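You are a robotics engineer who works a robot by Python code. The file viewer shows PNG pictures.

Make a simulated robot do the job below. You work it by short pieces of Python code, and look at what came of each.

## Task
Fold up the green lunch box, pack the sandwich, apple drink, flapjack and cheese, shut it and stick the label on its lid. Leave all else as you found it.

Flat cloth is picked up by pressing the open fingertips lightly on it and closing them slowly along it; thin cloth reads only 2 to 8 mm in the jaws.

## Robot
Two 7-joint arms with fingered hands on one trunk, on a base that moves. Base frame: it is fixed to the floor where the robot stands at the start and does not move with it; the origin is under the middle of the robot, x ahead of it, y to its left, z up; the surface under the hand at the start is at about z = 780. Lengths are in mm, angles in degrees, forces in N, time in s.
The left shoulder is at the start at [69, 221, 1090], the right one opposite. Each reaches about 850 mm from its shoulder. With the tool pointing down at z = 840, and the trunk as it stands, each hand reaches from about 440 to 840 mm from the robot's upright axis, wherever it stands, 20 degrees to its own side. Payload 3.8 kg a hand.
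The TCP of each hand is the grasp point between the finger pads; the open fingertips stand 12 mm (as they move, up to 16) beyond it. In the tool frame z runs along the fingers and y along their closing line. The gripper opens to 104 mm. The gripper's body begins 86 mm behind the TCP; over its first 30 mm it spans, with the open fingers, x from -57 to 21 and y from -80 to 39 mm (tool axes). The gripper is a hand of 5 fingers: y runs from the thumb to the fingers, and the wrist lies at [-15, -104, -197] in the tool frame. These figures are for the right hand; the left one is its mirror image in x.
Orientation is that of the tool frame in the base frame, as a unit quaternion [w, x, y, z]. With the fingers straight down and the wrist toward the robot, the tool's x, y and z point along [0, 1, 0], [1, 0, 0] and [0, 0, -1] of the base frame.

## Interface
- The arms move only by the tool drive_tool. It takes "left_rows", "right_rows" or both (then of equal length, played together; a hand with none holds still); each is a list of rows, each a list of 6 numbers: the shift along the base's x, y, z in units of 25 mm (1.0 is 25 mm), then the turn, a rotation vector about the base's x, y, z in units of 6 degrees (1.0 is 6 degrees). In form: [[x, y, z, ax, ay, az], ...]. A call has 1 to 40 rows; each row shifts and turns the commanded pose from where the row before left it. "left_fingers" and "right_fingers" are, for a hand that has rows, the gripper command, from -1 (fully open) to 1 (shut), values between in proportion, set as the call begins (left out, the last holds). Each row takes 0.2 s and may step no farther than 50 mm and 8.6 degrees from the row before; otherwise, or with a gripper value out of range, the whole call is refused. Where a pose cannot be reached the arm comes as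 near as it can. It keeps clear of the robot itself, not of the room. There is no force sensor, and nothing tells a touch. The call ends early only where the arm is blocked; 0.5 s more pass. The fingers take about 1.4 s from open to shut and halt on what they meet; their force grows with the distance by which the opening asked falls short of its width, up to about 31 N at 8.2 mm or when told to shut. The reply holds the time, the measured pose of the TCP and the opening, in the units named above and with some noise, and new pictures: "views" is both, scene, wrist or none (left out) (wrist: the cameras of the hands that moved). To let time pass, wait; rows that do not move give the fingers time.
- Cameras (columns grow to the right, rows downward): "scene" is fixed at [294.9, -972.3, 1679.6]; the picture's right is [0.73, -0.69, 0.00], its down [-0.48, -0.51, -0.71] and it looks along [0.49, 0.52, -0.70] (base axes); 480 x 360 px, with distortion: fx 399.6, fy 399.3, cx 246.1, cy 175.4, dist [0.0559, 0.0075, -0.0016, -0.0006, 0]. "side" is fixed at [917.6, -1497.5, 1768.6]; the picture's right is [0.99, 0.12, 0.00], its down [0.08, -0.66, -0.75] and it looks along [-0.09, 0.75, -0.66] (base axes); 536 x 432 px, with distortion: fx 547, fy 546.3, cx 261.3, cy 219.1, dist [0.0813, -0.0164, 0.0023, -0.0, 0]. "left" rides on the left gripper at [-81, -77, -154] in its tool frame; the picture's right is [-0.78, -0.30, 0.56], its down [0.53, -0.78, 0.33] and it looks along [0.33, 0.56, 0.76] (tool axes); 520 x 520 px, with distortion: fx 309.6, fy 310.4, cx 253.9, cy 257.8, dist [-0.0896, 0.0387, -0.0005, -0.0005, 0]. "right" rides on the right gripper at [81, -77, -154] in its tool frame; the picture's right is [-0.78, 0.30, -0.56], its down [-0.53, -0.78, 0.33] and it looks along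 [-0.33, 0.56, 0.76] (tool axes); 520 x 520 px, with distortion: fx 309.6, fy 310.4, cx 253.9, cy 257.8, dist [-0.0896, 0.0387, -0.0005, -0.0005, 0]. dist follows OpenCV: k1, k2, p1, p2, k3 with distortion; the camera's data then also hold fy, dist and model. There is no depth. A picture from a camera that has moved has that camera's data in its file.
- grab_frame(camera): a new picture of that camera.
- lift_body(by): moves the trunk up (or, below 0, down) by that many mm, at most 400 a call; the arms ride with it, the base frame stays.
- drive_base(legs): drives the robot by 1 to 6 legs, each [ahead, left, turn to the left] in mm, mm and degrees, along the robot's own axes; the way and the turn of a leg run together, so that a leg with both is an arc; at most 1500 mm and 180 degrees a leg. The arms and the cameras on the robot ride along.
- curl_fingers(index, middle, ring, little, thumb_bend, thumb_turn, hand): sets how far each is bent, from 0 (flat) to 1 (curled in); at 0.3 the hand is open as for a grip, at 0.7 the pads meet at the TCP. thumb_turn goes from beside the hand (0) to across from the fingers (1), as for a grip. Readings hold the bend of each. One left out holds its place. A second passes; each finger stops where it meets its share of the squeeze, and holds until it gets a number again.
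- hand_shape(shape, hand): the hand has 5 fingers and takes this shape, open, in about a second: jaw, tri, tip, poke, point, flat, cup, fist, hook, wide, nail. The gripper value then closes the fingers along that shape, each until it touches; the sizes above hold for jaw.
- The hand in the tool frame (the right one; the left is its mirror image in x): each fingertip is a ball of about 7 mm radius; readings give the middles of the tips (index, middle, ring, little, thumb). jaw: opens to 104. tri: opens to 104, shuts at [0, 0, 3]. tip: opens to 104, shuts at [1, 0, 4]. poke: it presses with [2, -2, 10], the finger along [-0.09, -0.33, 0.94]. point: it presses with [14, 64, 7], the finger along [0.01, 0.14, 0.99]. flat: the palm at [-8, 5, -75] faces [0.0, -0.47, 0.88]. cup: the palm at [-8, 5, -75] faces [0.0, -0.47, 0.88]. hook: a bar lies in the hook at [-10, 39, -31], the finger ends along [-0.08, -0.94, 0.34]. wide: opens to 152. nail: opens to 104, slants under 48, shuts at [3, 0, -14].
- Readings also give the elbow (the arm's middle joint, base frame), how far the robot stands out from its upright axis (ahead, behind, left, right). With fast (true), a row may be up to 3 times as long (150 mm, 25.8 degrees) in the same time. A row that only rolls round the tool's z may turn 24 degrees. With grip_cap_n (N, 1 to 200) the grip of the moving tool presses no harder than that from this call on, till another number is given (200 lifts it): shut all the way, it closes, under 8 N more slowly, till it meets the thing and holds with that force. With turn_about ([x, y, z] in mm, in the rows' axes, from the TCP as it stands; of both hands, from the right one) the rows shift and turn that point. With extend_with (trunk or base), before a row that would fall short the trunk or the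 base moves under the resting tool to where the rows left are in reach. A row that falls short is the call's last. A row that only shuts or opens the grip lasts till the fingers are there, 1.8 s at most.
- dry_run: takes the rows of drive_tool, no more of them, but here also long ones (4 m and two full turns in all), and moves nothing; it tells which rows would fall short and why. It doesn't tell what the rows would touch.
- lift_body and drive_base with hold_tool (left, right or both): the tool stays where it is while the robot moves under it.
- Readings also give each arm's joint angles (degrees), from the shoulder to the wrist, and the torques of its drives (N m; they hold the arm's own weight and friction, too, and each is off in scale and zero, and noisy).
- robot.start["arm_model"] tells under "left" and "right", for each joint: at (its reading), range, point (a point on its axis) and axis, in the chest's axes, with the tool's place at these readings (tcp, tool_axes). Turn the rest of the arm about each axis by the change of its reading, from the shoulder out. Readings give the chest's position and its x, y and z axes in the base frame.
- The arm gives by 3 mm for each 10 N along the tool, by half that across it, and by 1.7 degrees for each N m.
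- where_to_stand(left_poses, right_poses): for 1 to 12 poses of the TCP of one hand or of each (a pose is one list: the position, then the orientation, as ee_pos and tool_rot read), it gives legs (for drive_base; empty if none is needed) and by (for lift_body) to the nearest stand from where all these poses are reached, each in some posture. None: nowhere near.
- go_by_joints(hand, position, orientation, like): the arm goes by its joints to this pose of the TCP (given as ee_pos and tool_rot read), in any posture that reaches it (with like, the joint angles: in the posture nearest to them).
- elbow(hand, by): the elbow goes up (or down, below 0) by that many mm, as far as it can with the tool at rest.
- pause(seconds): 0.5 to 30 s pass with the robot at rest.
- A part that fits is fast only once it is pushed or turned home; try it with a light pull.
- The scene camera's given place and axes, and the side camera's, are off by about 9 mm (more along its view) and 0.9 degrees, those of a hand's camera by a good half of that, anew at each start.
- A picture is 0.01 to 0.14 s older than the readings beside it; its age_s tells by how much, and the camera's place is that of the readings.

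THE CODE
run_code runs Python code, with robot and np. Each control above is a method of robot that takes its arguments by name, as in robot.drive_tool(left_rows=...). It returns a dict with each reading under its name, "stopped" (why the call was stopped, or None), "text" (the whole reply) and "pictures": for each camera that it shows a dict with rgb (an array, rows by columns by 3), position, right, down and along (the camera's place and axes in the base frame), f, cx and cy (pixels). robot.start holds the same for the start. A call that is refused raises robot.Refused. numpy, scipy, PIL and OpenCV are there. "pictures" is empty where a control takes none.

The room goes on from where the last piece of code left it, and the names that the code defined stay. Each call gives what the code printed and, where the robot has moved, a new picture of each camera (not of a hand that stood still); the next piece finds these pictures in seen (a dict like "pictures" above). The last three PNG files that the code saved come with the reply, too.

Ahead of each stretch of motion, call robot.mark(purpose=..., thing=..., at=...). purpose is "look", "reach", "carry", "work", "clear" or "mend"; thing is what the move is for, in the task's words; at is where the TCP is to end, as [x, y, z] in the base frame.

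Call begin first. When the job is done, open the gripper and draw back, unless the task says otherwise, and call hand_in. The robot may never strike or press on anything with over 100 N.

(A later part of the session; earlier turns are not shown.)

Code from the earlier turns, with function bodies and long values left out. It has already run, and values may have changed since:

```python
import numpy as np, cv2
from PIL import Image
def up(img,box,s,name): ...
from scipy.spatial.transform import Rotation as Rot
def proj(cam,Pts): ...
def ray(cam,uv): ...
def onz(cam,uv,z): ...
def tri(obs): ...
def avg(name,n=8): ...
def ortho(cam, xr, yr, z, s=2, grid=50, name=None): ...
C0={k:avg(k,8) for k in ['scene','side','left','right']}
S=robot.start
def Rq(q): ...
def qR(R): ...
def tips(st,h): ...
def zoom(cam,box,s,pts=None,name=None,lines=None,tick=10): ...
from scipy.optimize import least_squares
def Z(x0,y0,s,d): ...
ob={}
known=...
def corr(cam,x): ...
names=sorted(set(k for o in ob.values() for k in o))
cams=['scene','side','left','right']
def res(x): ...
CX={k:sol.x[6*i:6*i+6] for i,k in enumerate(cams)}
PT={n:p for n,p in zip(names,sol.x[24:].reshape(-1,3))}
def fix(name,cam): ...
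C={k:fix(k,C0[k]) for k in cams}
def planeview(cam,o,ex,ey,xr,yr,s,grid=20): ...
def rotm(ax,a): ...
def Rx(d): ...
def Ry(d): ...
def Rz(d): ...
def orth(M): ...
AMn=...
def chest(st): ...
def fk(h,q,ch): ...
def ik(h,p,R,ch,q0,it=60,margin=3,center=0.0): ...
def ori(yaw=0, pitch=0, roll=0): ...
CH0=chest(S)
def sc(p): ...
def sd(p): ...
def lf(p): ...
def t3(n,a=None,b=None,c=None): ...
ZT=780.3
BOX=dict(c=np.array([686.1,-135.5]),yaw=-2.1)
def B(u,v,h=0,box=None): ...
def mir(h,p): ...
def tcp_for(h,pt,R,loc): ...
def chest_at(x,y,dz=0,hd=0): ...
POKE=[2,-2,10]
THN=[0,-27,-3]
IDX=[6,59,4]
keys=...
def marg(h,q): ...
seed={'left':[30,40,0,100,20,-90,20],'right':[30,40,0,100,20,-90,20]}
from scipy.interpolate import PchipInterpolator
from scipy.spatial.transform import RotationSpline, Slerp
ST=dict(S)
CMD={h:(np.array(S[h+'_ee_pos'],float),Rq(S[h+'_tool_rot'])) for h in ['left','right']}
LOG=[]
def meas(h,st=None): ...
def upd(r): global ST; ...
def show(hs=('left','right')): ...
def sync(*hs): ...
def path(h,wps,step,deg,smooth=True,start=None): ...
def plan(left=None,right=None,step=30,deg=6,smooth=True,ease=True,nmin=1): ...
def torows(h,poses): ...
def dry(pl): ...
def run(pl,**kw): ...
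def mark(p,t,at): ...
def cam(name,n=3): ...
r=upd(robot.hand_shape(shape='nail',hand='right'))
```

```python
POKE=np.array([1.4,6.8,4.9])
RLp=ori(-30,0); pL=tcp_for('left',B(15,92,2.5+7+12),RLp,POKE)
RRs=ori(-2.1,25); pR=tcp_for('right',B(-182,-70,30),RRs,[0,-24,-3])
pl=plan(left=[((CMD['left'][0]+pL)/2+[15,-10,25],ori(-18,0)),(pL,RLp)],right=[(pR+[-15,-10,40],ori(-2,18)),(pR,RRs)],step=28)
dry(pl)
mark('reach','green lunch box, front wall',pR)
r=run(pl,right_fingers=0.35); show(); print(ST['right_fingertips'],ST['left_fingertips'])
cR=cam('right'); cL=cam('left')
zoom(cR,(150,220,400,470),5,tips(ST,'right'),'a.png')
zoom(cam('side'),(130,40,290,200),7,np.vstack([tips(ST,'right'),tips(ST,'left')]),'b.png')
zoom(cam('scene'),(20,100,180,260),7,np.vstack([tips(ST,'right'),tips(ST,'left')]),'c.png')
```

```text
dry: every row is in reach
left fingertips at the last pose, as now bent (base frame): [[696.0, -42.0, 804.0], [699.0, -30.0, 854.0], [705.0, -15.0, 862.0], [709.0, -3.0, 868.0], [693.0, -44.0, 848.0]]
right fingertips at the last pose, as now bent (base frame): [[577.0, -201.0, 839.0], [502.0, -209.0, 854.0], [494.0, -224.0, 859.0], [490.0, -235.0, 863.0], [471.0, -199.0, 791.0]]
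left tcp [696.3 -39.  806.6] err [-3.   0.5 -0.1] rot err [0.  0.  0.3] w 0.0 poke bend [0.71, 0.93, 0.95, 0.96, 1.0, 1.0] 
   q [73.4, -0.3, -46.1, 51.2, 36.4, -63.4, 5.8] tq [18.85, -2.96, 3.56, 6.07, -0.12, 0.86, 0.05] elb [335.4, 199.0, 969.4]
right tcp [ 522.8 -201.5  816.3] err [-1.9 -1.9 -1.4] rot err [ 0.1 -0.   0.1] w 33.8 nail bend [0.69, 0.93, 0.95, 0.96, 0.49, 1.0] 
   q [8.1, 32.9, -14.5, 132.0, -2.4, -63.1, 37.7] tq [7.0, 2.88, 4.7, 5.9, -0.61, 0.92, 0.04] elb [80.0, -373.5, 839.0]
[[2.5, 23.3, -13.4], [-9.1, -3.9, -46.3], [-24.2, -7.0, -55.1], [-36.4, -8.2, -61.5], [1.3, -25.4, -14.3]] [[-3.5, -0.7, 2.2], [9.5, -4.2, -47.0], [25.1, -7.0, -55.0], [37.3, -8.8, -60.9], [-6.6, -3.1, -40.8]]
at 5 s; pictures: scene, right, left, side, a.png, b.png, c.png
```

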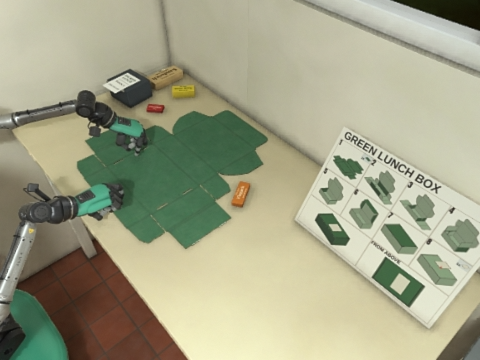

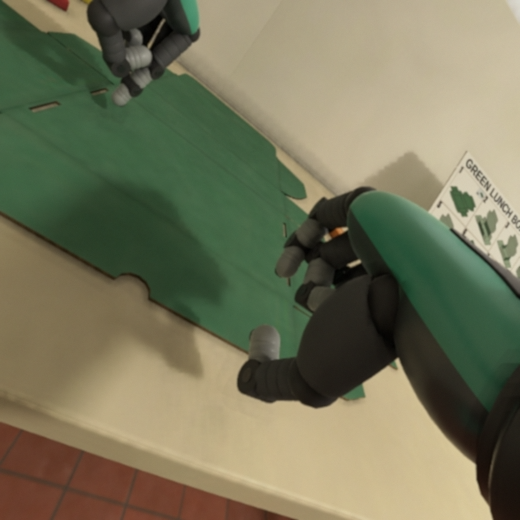

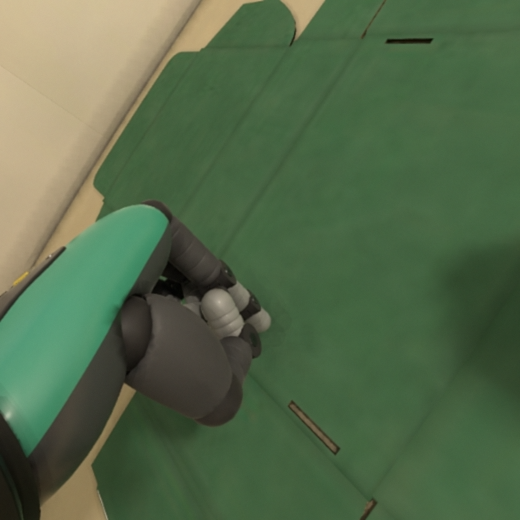

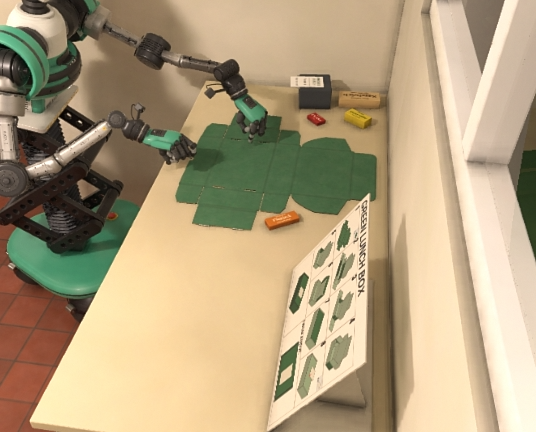

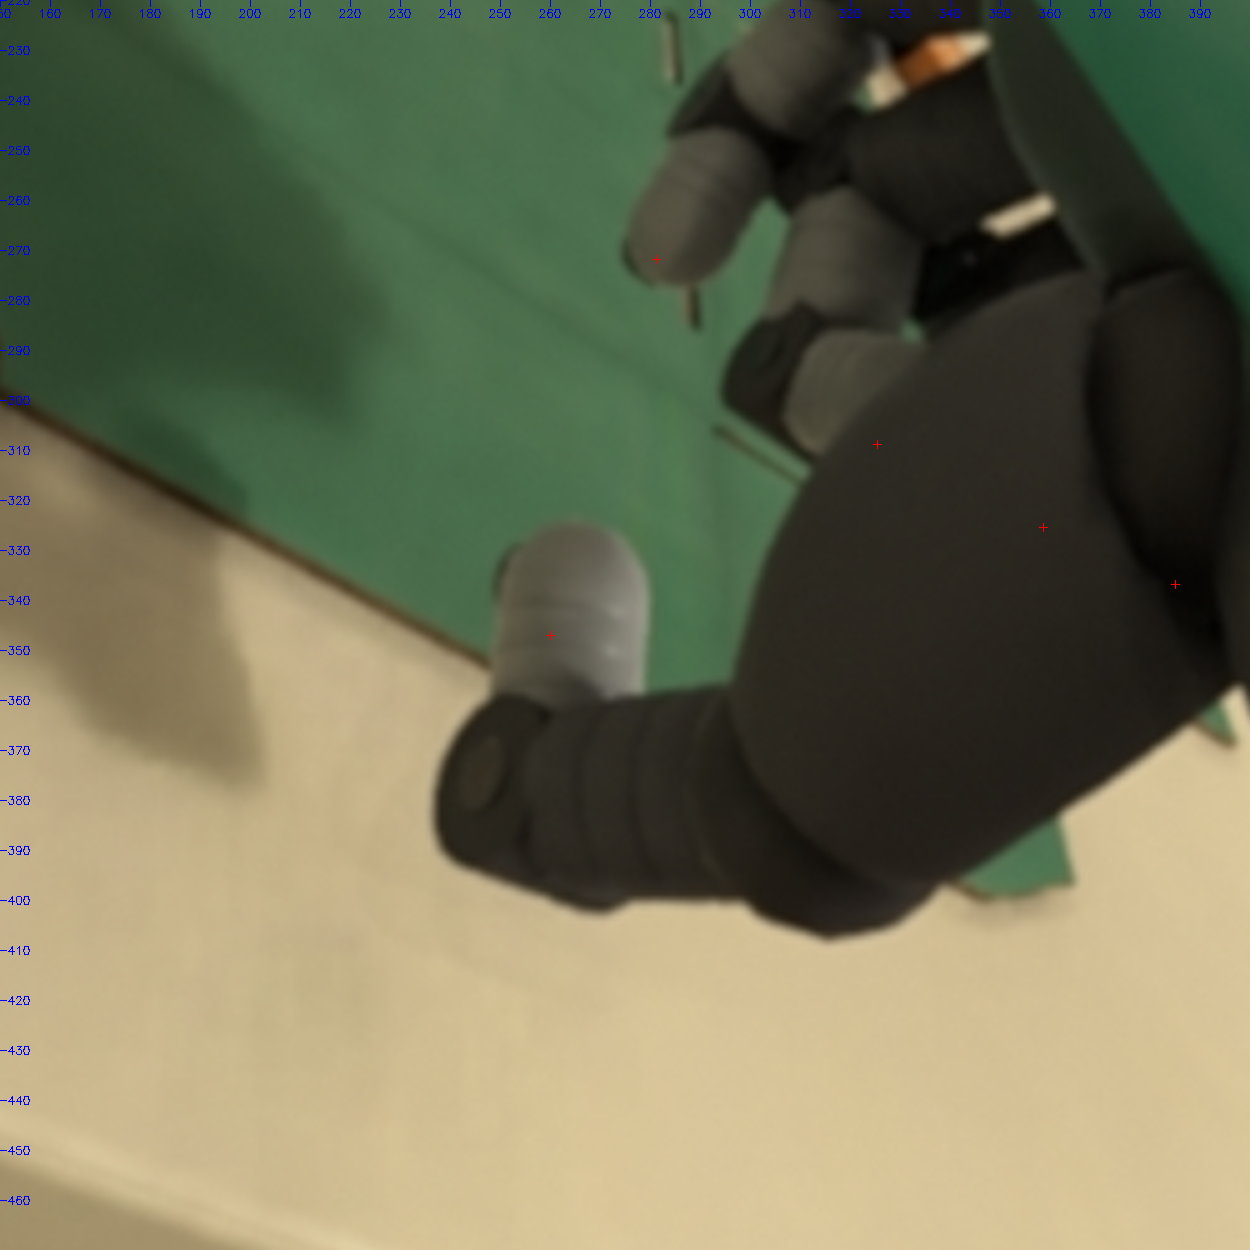

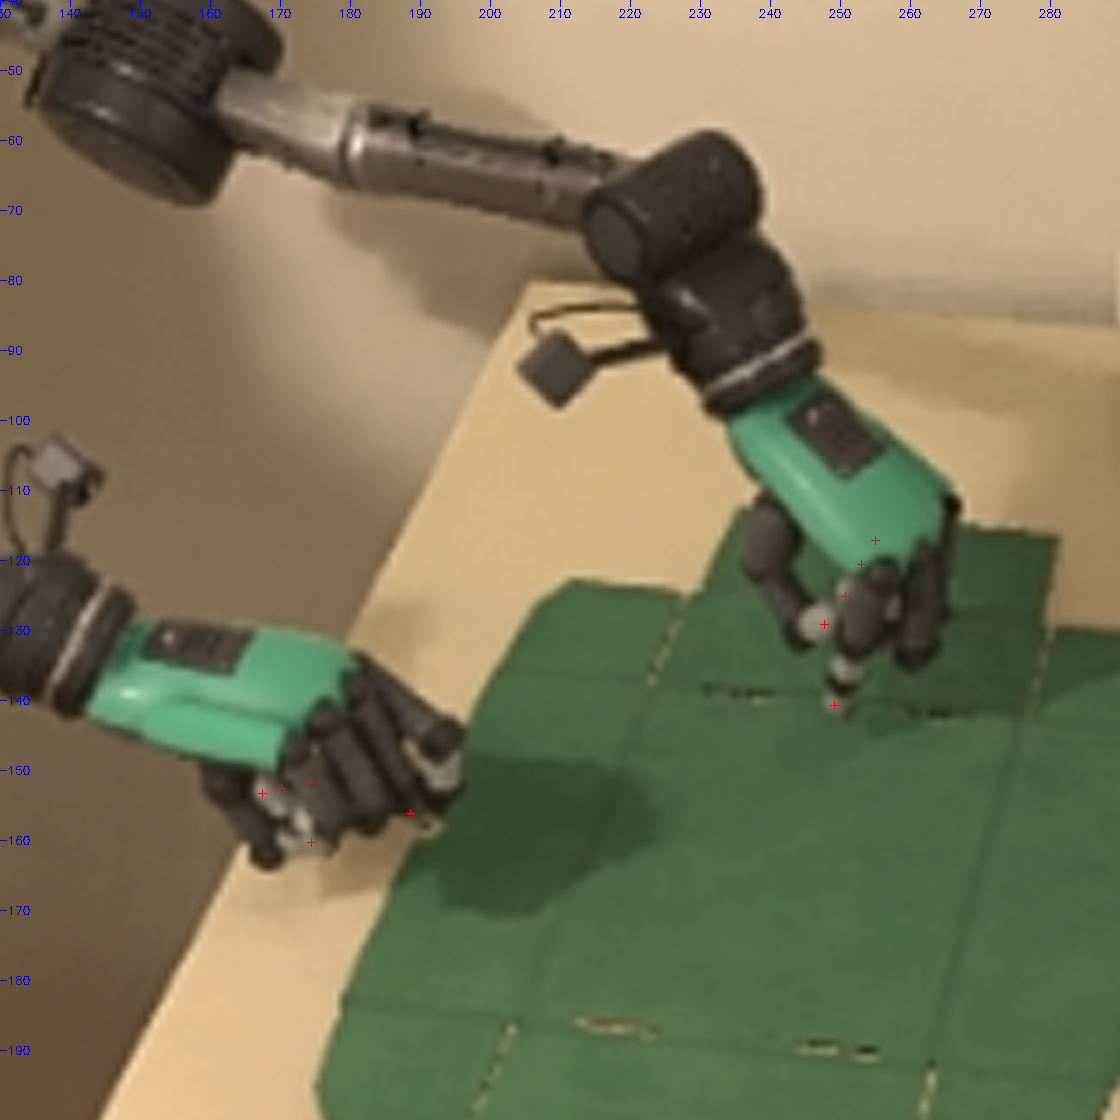

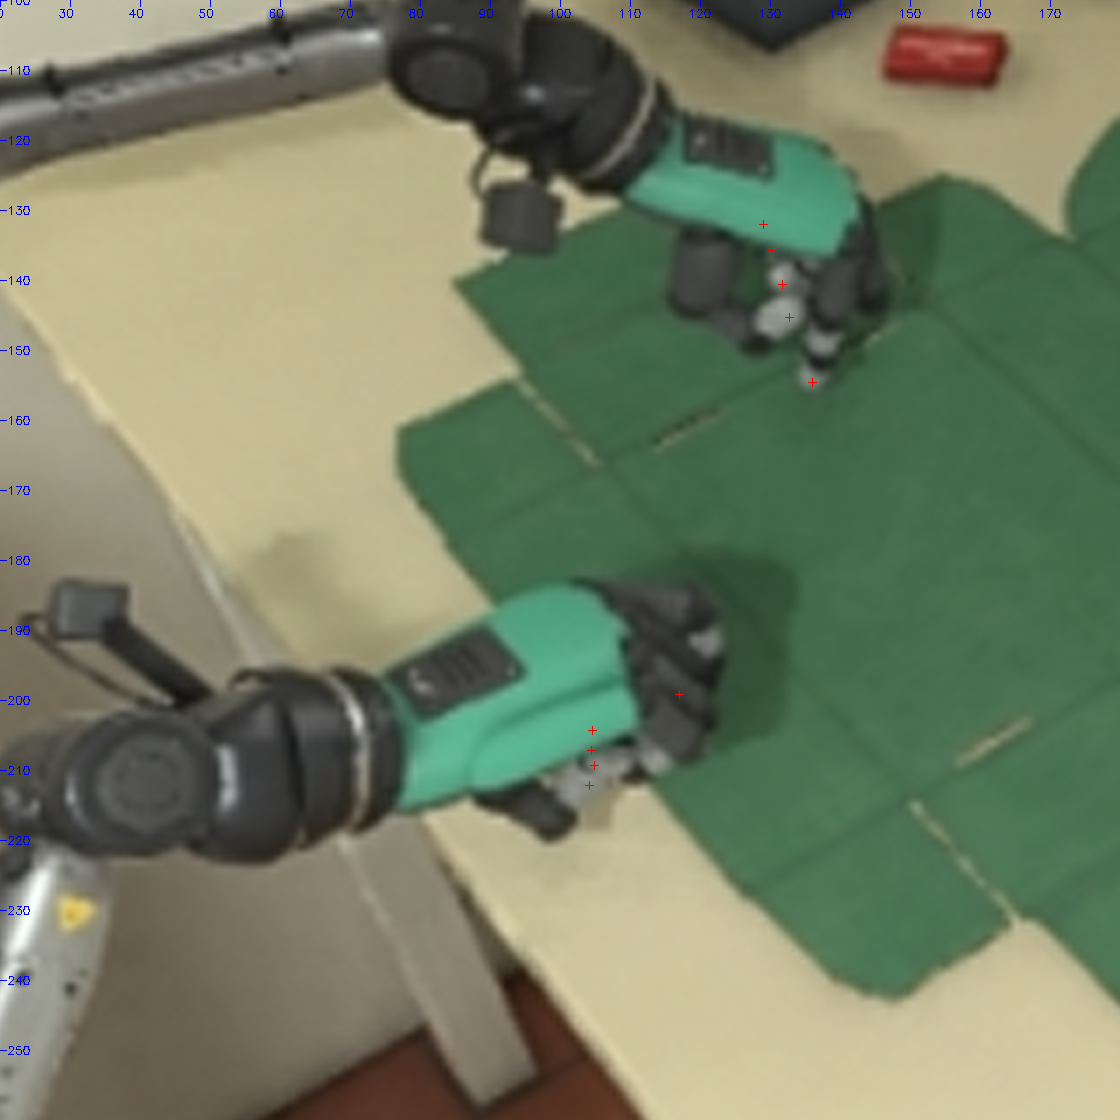

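```python
V2={k:avg(k,4) for k in cams}
def tcp_from_cam(h,c):
    c0=S['pictures'][h]; p0,R0_=meas(h,S)
    M0=orth(np.stack([c0['right'],c0['down'],c0['along']],1)); M=orth(np.stack([c['right'],c['down'],c['along']],1))
    D=M@M0.T; return c['position']+D@(p0-c0['position']),D@R0_
for h in ['left','right']: print(tcp_from_cam(h,V2[h])[0],CMD[h][0])
pts=np.array(list(PT.values()))
zoom(fix('left',V2['left']),(0,0,520,520),2.6,np.vstack([pts,tips(ST,'left')]),'a.png',tick=20)
zoom(fix('right',V2['right']),(0,0,330,330),4,np.vstack([pts,tips(ST,'left'),tips(ST,'right')]),'b.png',tick=20)
```

```text
[697.3 -39.3 808.6] [699.3 -39.5 806.7]
[ 523.7 -201.3  820. ] [ 524.7 -199.6  817.7]
at 5 s; pictures: a.png, b.png
```

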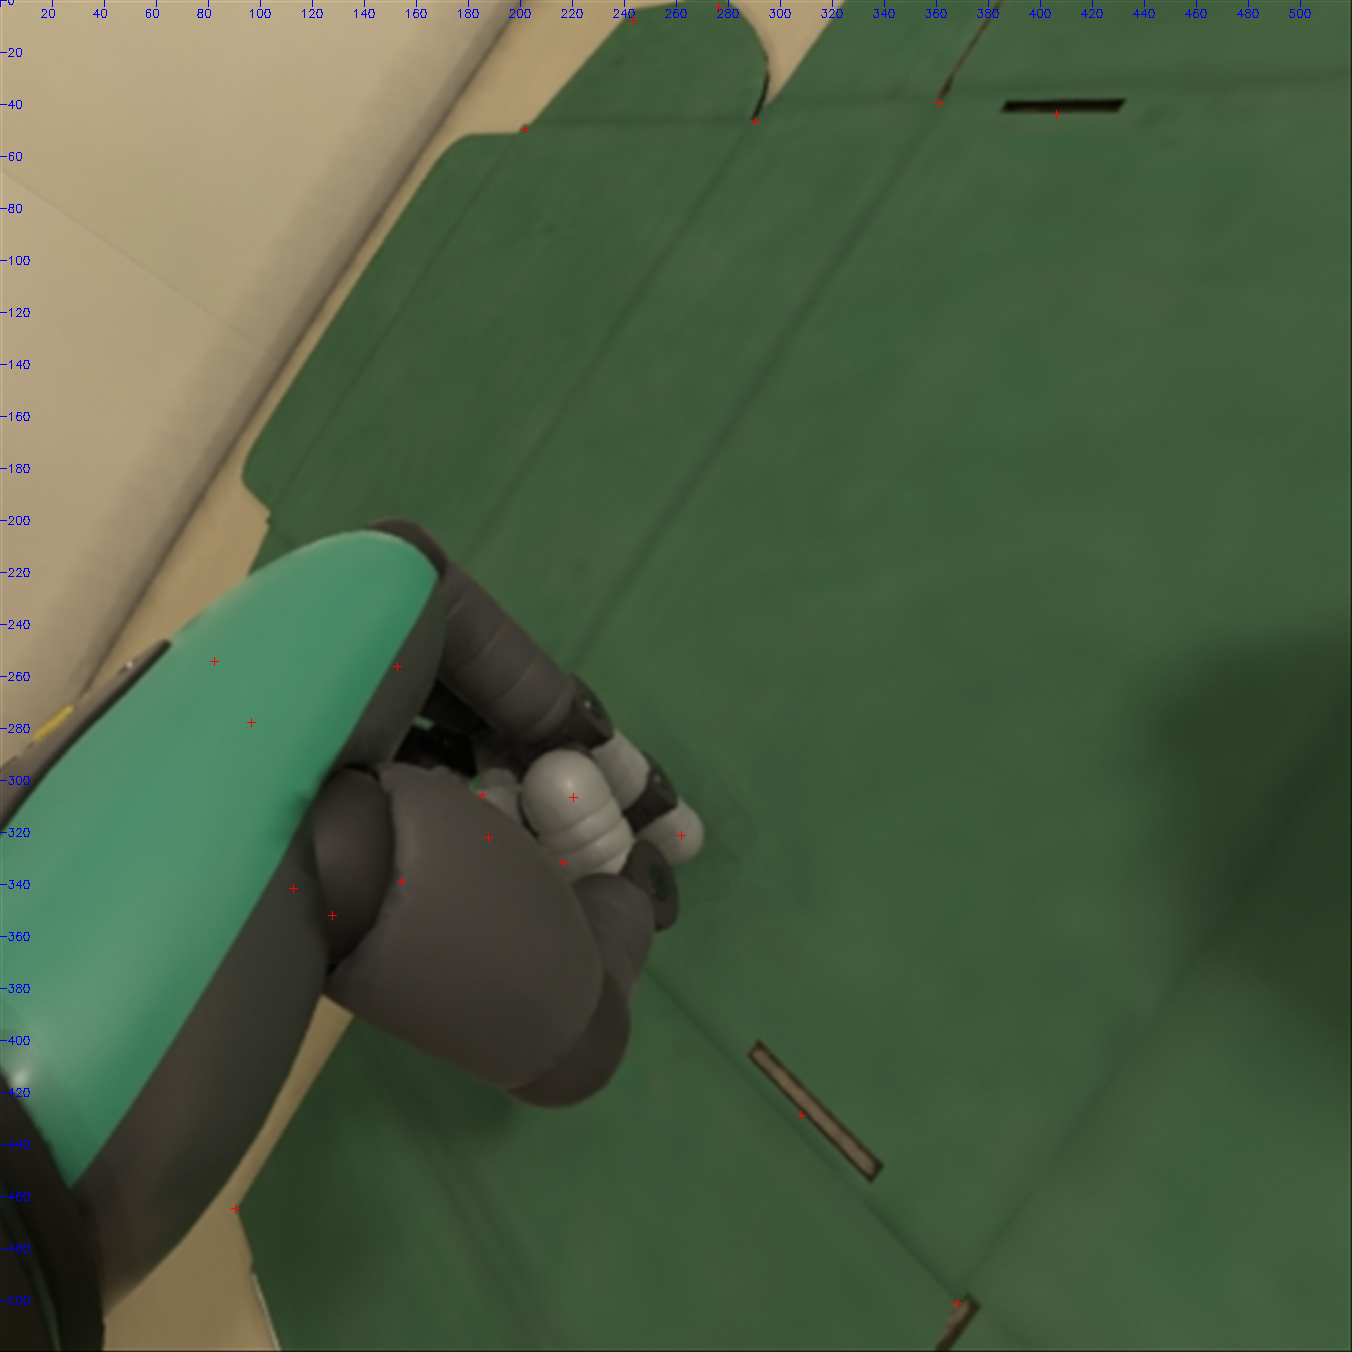

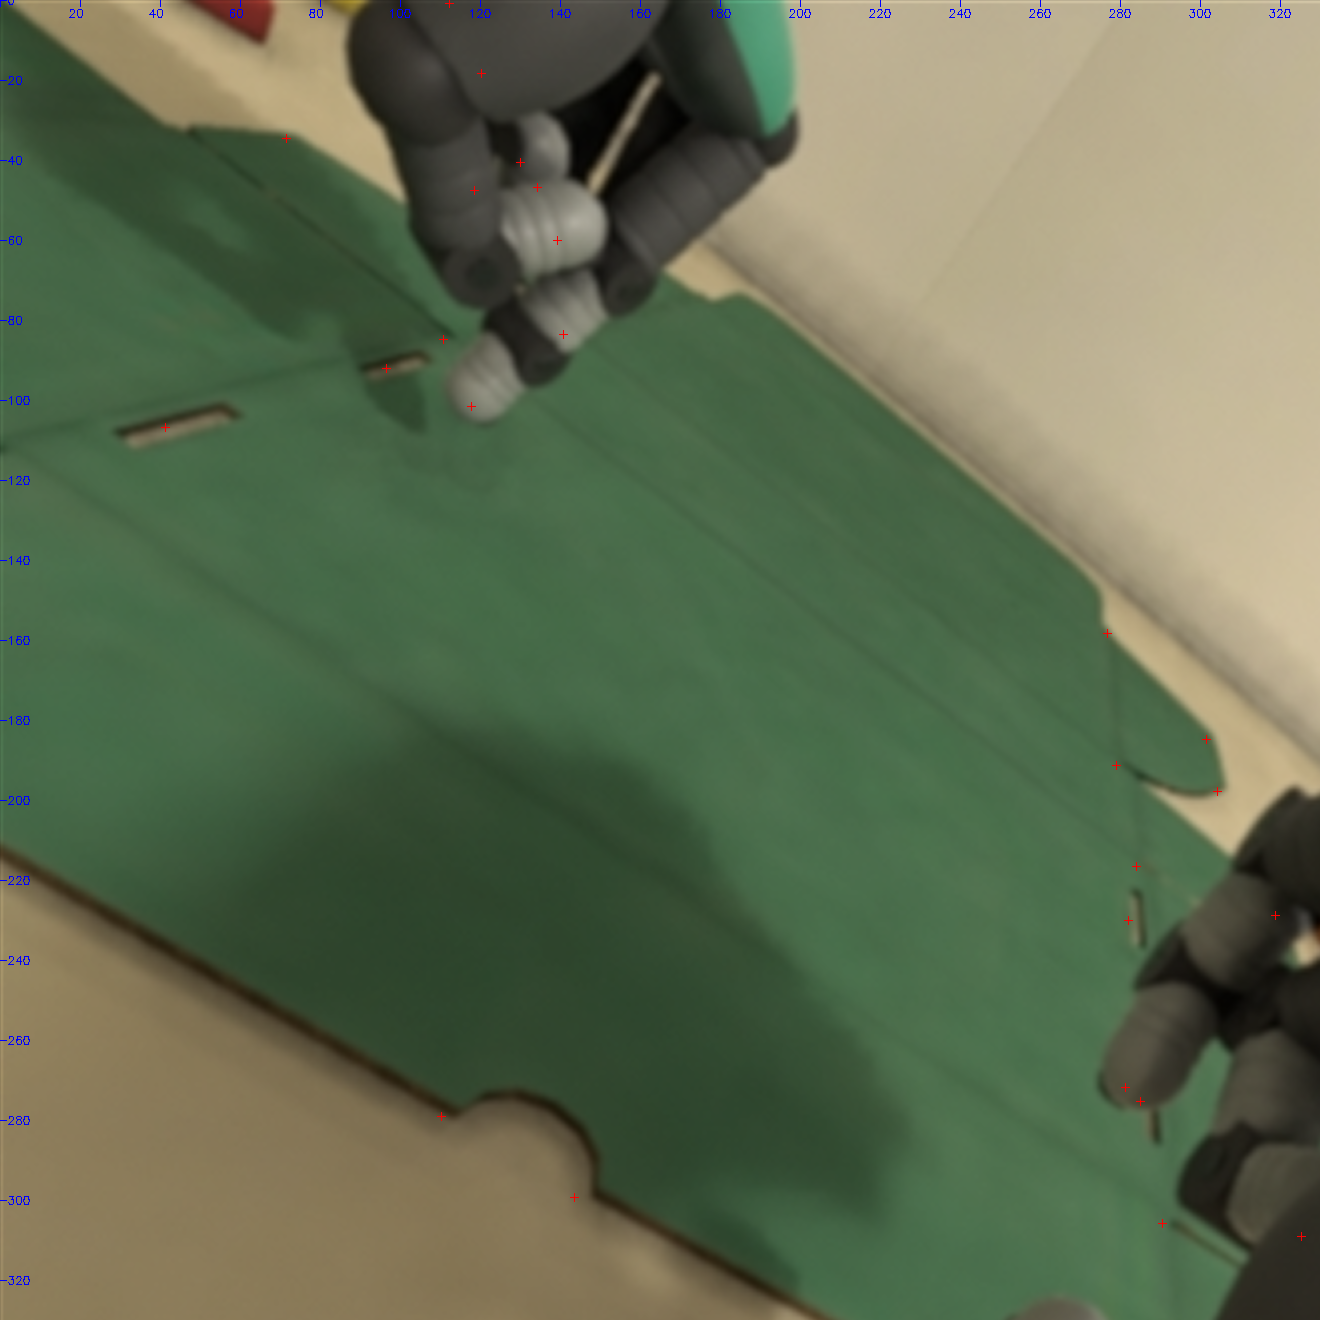

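```python
r=upd(robot.pause(seconds=0.5)); show(); print(ST['chest position'],ST['right_fingertips'],ST['left_fingertips'])
V2={k:avg(k,6) for k in cams}
for h in ['left','right']: print(tcp_from_cam(h,V2[h])[0])
a=zoom(V2['right'],(100,30,170,115),9); b=zoom(V2['right'],(230,315,300,400),9)
Image.fromarray(np.hstack([a,b])).save('a.png')
a=zoom(V2['side'],(155,135,205,170),14); b=zoom(V2['scene'],(85,195,135,230),14)
Image.fromarray(np.hstack([a,b])).save('b.png')
g=zoom(V2['right'],(0,200,260,420),5); Image.fromarray(np.clip(g*1.6,0,255).astype(np.uint8)).save('c.png')
```

```text
left tcp [696.3 -39.1 806.7] err [-3.   0.4  0. ] rot err [-0.1 -0.1  0.2] w 0.0 poke bend [0.71, 0.93, 0.95, 0.96, 1.0, 1.0] 
   q [73.3, -0.3, -46.1, 51.4, 36.3, -63.4, 5.9] tq [19.3, -2.42, 3.94, 5.47, -0.04, 0.76, 0.01] elb [334.5, 197.5, 968.4]
right tcp [ 523.3 -200.8  816.6] err [-1.4 -1.2 -1.1] rot err [ 0.1 -0.   0.1] w 33.8 nail bend [0.69, 0.93, 0.95, 0.96, 0.49, 1.0] 
   q [8.0, 32.8, -14.6, 132.1, -2.6, -63.1, 37.8] tq [7.26, 2.83, 4.51, 5.82, -0.62, 0.88, 0.03] elb [81.6, -375.4, 838.4]
[30.9, -0.6, 1098.9] [[2.5, 23.3, -13.4], [-9.1, -3.9, -46.3], [-24.2, -7.0, -55.1], [-36.4, -8.2, -61.5], [1.3, -25.4, -14.3]] [[-3.5, -0.7, 2.2], [9.5, -4.2, -47.0], [25.1, -7.0, -55.0], [37.3, -8.8, -60.9], [-6.6, -3.1, -40.8]]
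[697.3 -39.4 808.6]
[ 521.8 -200.4  820. ]
at 6 s; pictures: scene, side, a.png, b.png, c.png
```

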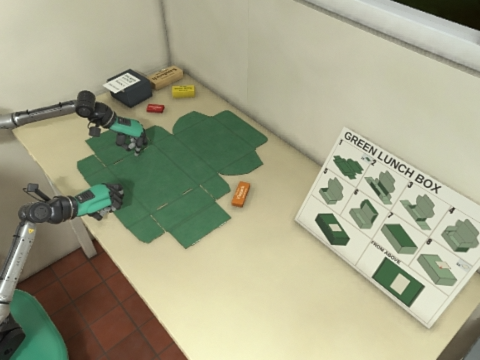

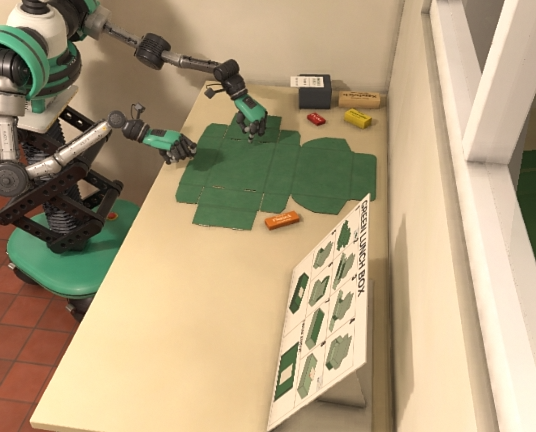

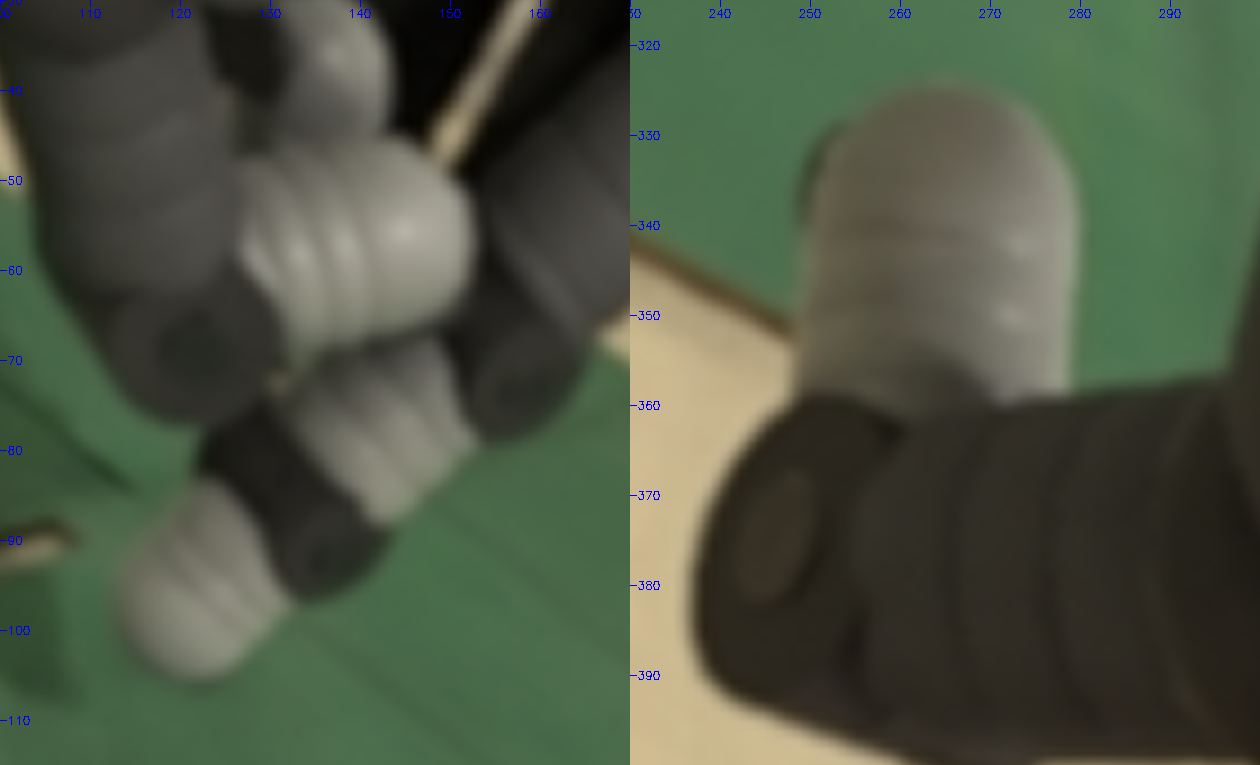

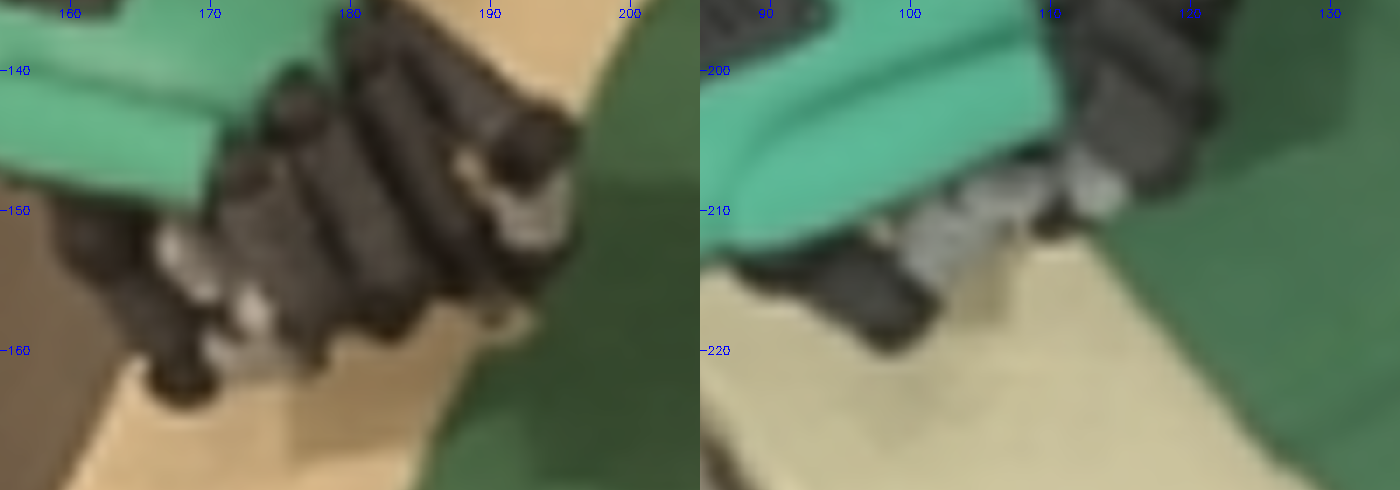

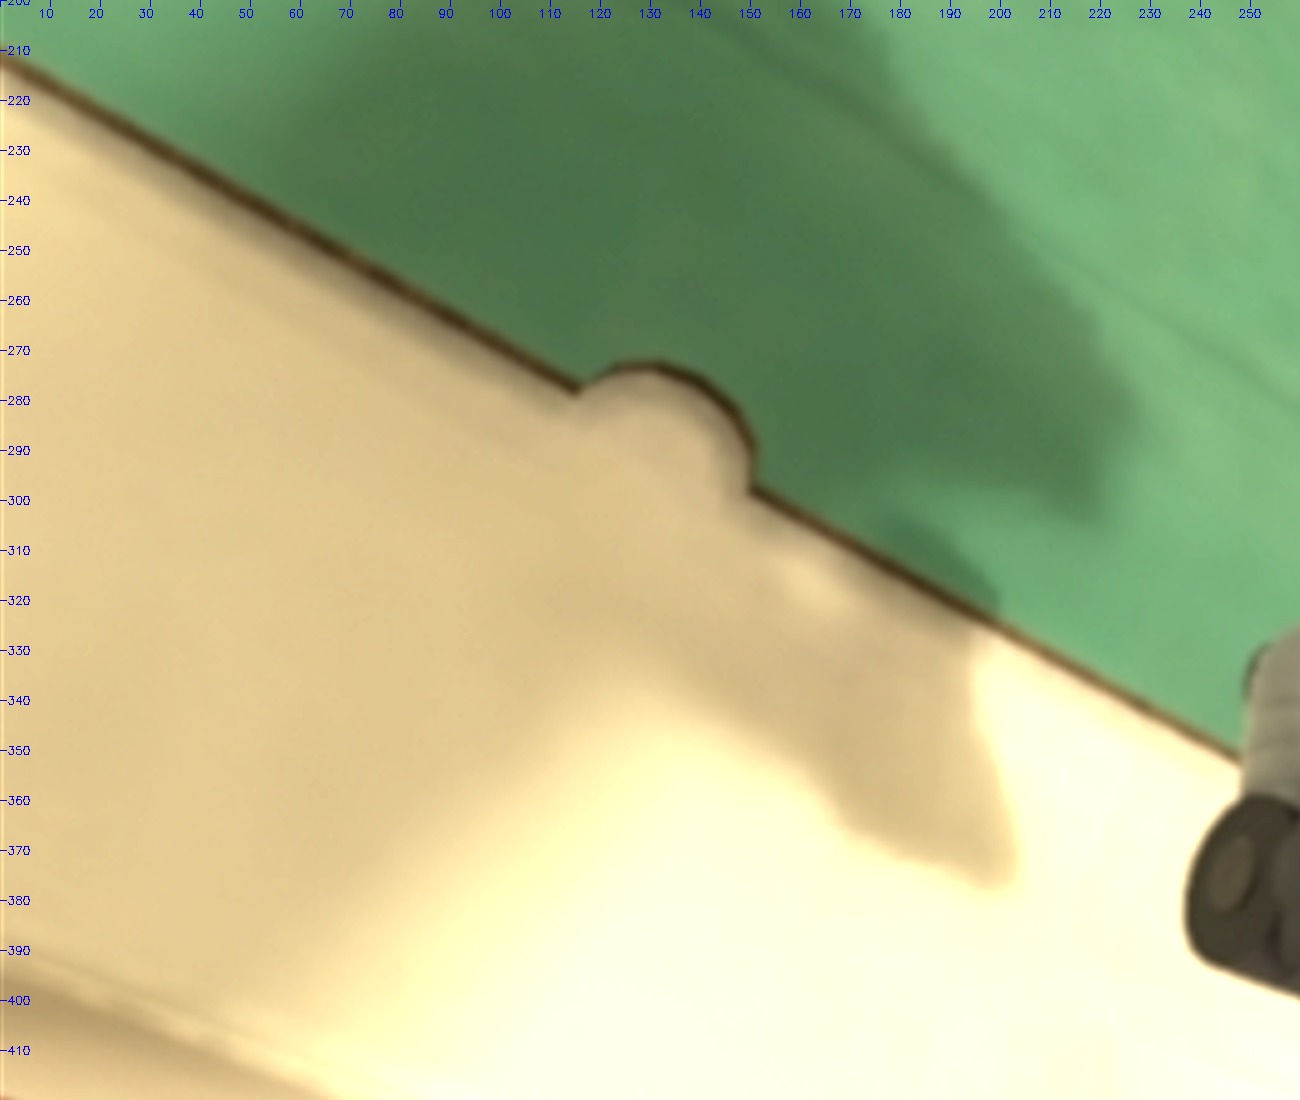

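```python
for nm,V,st in [('start',C0,S),('now',V2,ST)]:
    for h in ['left','right']:
        p,R=meas(h,st); c=V[h]; print(nm,h,R.T@(c['position']-p),(R.T@c['along']).round(3).tolist(),(R.T@c['right']).round(3).tolist())
views=[(k,C0[k],ob[k]) for k in cams]
views.append(('left',V2['left'],Z(0,0,2.6,dict(sLF=(815,1111),sRB=(1063,105),bLF=(973,1299),bRB=(940,101),LIB=(238,1208),lidRT=(522,126),lidRB=(752,119)))))
o=Z(0,0,4,dict(sLF=(178,425),sLB=(395,365),sRB=(1137,918),bLB=(455,336),RD=(1211,731),RD2=(1224,788),BLE=(298,135),lidRB=(1122,764),bRF=(1172,1221),nL=(456,1106),nR=(595,1186)))
views.append(('right',V2['right'],o))
TL=tips(ST,'left');TR=tips(ST,'right')
known2=[(cams.index(k),p,np.array(uv),sg) for k,p,uv,sg in known]+[(4,TL[0],np.array([675,835])/2.6,2),(5,TR[4],np.array([264.5,340]),3),(5,TR[0],np.array([284.5,268]),3),(5,TL[0],np.array([482,388])/4,2),(1,TL[0],np.array([249.6,140.6]),0.7),(0,TL[0],np.array([136,153.7]),0.7)]
def res(x):
    nv=len(views); Pp=x[24+6*4:].reshape(-1,3); r=[]; cc=[]
    hv=[i for i,v in enumerate(views) if v[0] in('left','right')]
    for i,(k,c,o) in enumerate(views):
        e=x[6*cams.index(k):][:6].copy()
        if i in hv:
            d=x[24+6*hv.index(i):][:6]; e=e+d; r+=list(d[:3]/1.3)+list(d[3:]/0.15)
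        cc.append(corr(c,e))
        for n,uv in o.items(): r+=list((proj(cc[i],Pp[names.index(n)])-uv)/0.6)
    for i,p,uv,sg in known2: r+=list((proj(cc[i],p)-uv)/sg)
    for i,k in enumerate(cams):
        sp,sa=((np.array([6,6,10]),0.6) if i<2 else (np.array([3,3,5]),0.4))
        r+=list(x[6*i:6*i+3]/sp)+list(x[6*i+3:6*i+6]/sa)
    zb=[Pp[names.index(n)][2] for n in ['sLF','sLB','sRF','sRB','bLF','bLB','bRF','bRB']]
    r+=list((np.array(zb)-np.mean(zb))/0.5); r.append((Pp[names.index('tc')][2]-np.mean(zb)+2)/1); r.append((np.mean(zb)-782)/5)
    return np.array(r)
sol=least_squares(res,np.concatenate([np.concatenate([CX[k] for k in cams]),np.zeros(24),np.ravel([PT[n] for n in names])]),loss='soft_l1')
CX={k:sol.x[6*i:6*i+6] for i,k in enumerate(cams)}
for k in cams: print(k,CX[k].round(2).tolist())
print(sol.x[24:48].reshape(4,6).round(2).tolist())
PT={n:p for n,p in zip(names,sol.x[48:].reshape(-1,3))}
for n in names: print(n,PT[n])
print(np.sqrt(np.mean(sol.fun**2)))
def intool(c,h,st,uv,x):
    p,R=meas(h,st); o=R.T@(c['position']-p); d=R.T@ray(c,uv)[0]; return o+d*(x-o[0])/d[0]
c=corr(V2['right'],CX['right']+sol.x[42:48])
print('tip',intool(c,'right',ST,(264.5,340),1.3),'IP',intool(c,'right',ST,(246,374.5),10.5),'nail',intool(c,'right',ST,(251,334),7))
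c=corr(C0['right'],CX['right']+sol.x[30:36])
print('open: tip',intool(c,'right',S,(229,404),0.4),'IP',intool(c,'right',S,(237,386.5),9.6),'nail',intool(c,'right',S,(218,419),6.4),intool(c,'right',S,(234,422),-5.6))
```

```text
start left [ -82.3  -77.7 -153.8] [0.333, 0.556, 0.761] [-0.777, -0.296, 0.556]
start right [  80.7  -80.5 -151.4] [-0.333, 0.558, 0.76] [-0.776, 0.295, -0.557]
now left [ -82.4  -76.5 -155.7] [0.335, 0.555, 0.761] [-0.777, -0.295, 0.557]
now right [  81.2  -80.1 -155.1] [-0.334, 0.556, 0.761] [-0.776, 0.295, -0.557]
scene [-4.95, 1.63, -11.78, -0.94, 0.43, -0.2]
side [0.58, -0.14, 13.15, -0.05, -0.14, -0.4]
left [-1.58, -0.86, 6.73, 0.06, 0.54, 0.25]
right [-1.96, 0.91, 2.31, -0.62, -0.9, -0.21]
[[-0.04, -0.44, -0.49, 0.02, 0.01, -0.05], [0.17, -0.3, -0.32, 0.01, 0.01, -0.01], [-0.23, 0.27, 0.88, -0.01, 0.04, 0.09], [-0.51, 0.48, 0.48, -0.06, -0.06, -0.02]]
BLE [837.6  69.1 782.8]
BRE [ 823.4 -351.6  780.5]
FLE [546.7  80.8 782. ]
FRE [ 531.7 -342.7  781.1]
LD [992.6  42.3 782.7]
LD2 [929.9  44.5 781.7]
LIB [776.1 153.  782.4]
LIF [615.2 159.3 781.3]
RD [ 980.  -335.9  780.6]
RD2 [ 916.3 -334.3  780.4]
RIB [ 753.7 -431.8  781.7]
RIF [ 593.8 -427.1  782.7]
bLB [777.3  -9.2 782.3]
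bLF [601.5  -3.3 782.1]
bRB [ 767.  -269.6  781.9]
bRF [ 591.8 -264.6  782.2]
lidLB [856.  -20.2 780.9]
lidRB [ 845.9 -266.1  781.7]
lidRT [1012.2 -270.4  782.9]
nL [ 521.5 -119.7  781.3]
nR [ 520.3 -142.1  781.5]
sLB [735.  -11.4 781.9]
sLF [642.8  -8.3 782. ]
sRB [ 724.4 -264.6  782.3]
sRF [ 633.8 -261.2  782.1]
tc [463.1 380.4 780.1]
0.48550317549093575
tip [  1.3 -24.9 -15.6] IP [ 10.5 -47.6 -24.7] nail [  7.  -23.4  -9.9]
open: tip [  0.4 -57.9   2.3] IP [  9.6 -52.4 -16.7] nail [  6.4 -67.   -3.3] [ -5.6 -64.8   2.2]
at 6 s; pictures: none, as the robot has not moved
```

```python
ZT=780.0; BOX=dict(c=np.array([684.2,-136.5]),yaw=-2.05)
sync('left','right')
POKE=np.array([3.5,-0.7,2.2]); THN=np.array([1.3,-25.4,-14.3])
def toB(p,box=None):
    box=box or BOX
    return (np.asarray(p)-np.array([box['c'][0],box['c'][1],ZT]))@Rz(box['yaw'])
print(toB(tips(ST,'left')[0]),toB(tips(ST,'right')[4]))
pL=CMD['left'][0]+[0,0,-19.5]
R5=ori(-2.05,5); pR=tcp_for('right',B(-180,-70,6.5),R5,THN)
mid=tcp_for('right',B(-183,-70,20),ori(-2.05,8),THN)
pl=plan(left=[(pL,CMD['left'][1])],right=[(mid,ori(-2.05,8)),(pR,R5)],step=6,deg=5)
mark('reach','green lunch box, front wall',pR)
r=run(pl); show(); print(ST['right_fingertips'],ST['left_fingertips'])
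print(toB(tips(ST,'left')[0]),toB(tips(ST,'right')[[0,4]]))
cR=cam('right'); zoom(cR,(150,220,400,470),5,tips(ST,'right'),'a.png')
```

```text
[ 6.4 95.  24.5] [-187.6  -68.8   38.8]
left tcp [700.1 -40.3 793.6] err [ 3.8 -1.2  6.4] rot err [-0.1 -0.3  0. ] w 0.0 poke bend [0.71, 0.93, 0.95, 0.96, 1.0, 1.0] 
   q [72.8, -1.1, -46.1, 48.9, 36.0, -60.7, 4.9] tq [12.95, -2.12, 1.43, 3.16, 0.19, -0.25, -0.02] elb [332.5, 192.0, 966.0]
right tcp [ 527.  -201.8  774.8] err [-1.3  0.5  0.3] rot err [-0.2 -0.3  0. ] w 34.1 nail bend [0.68, 0.93, 0.95, 0.96, 0.49, 1.0] 
   q [21.1, 30.3, -17.7, 120.5, 12.5, -79.6, 31.0] tq [8.92, 2.63, 4.45, 5.33, -0.33, 0.59, 0.04] elb [135.8, -360.1, 839.9]
[[2.5, 23.3, -13.4], [-9.1, -3.9, -46.3], [-24.2, -7.0, -55.1], [-36.4, -8.2, -61.5], [1.3, -25.4, -14.3]] [[-1.9, -0.6, 3.1], [9.5, -4.2, -47.0], [25.1, -7.0, -55.0], [37.3, -8.8, -60.9], [-6.6, -3.1, -40.8]]
[11.1 95.3 10.5] [[-132.8  -68.3   10.3]
 [-181.4  -69.5    6.7]]
at 8 s; pictures: scene, right, left, side, a.png
```

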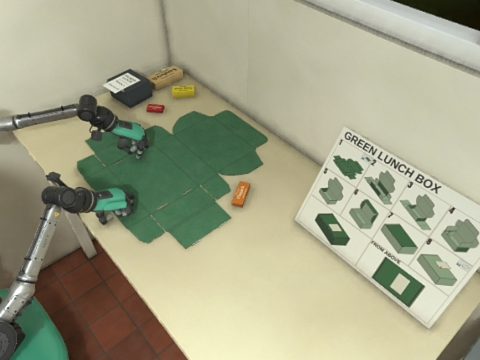

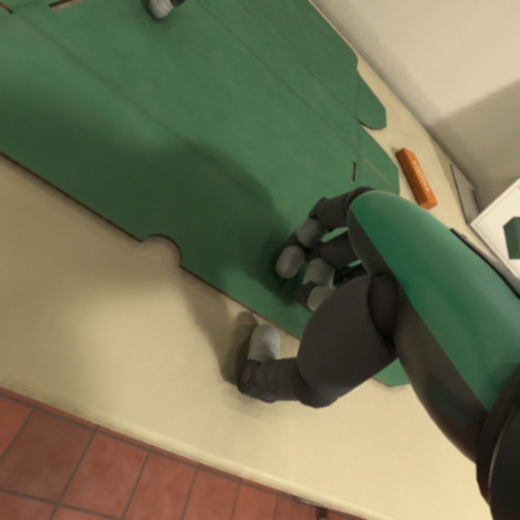

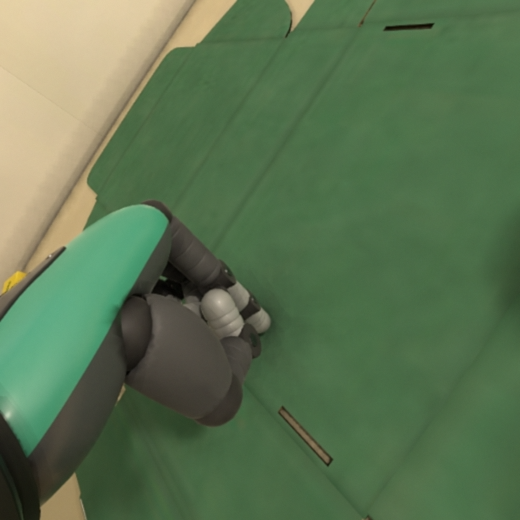

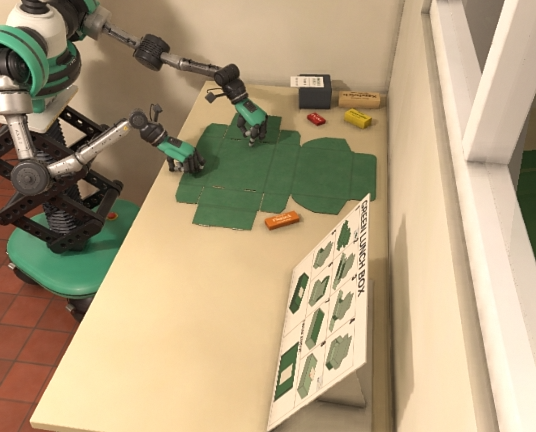

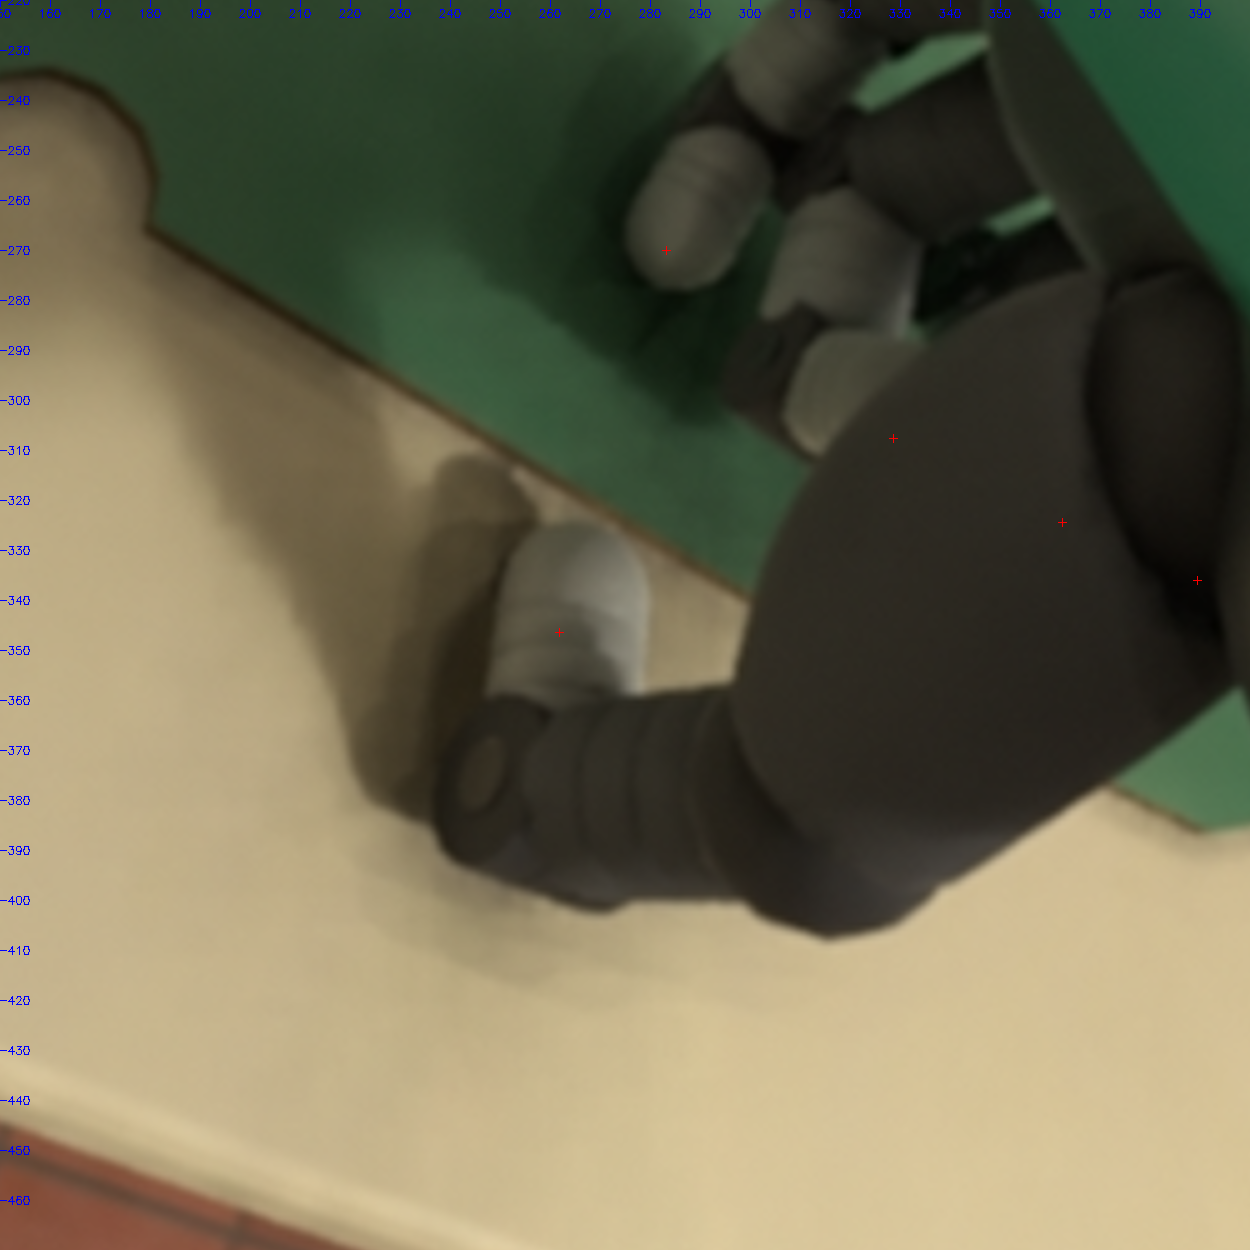

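```python
V3={k:avg(k,5) for k in ['left','right']}
for h in ['left','right']:
    p,R=meas(h); c=V3[h]; print(h,R.T@(c['position']-p))
zoom(fix('right',V3['right']),(0,0,420,420),3.2,np.vstack([np.array(list(PT.values())),tips(ST,'left')[:1]]),'a.png',tick=20)
def grav_fit():
    pass
for L in LOG: print(L['clock'],L['right_joint angles'],L['right_joint torques'])
```

```text
left [ -80.7  -77.  -152.5]
right [  80.9  -77.4 -152.8]
1.6 [29.0, 37.6, 3.3, 136.9, 38.9, -109.4, 26.1] [9.3, 5.0, 4.68, 2.96, -0.37, 0.77, 0.03]
2.5 [29.0, 37.6, 3.3, 136.9, 38.9, -109.5, 26.1] [9.58, 5.06, 4.58, 2.86, -0.34, 0.73, 0.01]
5.2 [8.1, 32.9, -14.5, 132.0, -2.4, -63.1, 37.7] [7.0, 2.88, 4.7, 5.9, -0.61, 0.92, 0.04]
5.7 [8.0, 32.8, -14.6, 132.1, -2.6, -63.1, 37.8] [7.26, 2.83, 4.51, 5.82, -0.62, 0.88, 0.03]
8.0 [21.1, 30.3, -17.7, 120.5, 12.5, -79.6, 31.0] [8.92, 2.63, 4.45, 5.33, -0.33, 0.59, 0.04]
at 8 s; pictures: a.png
```

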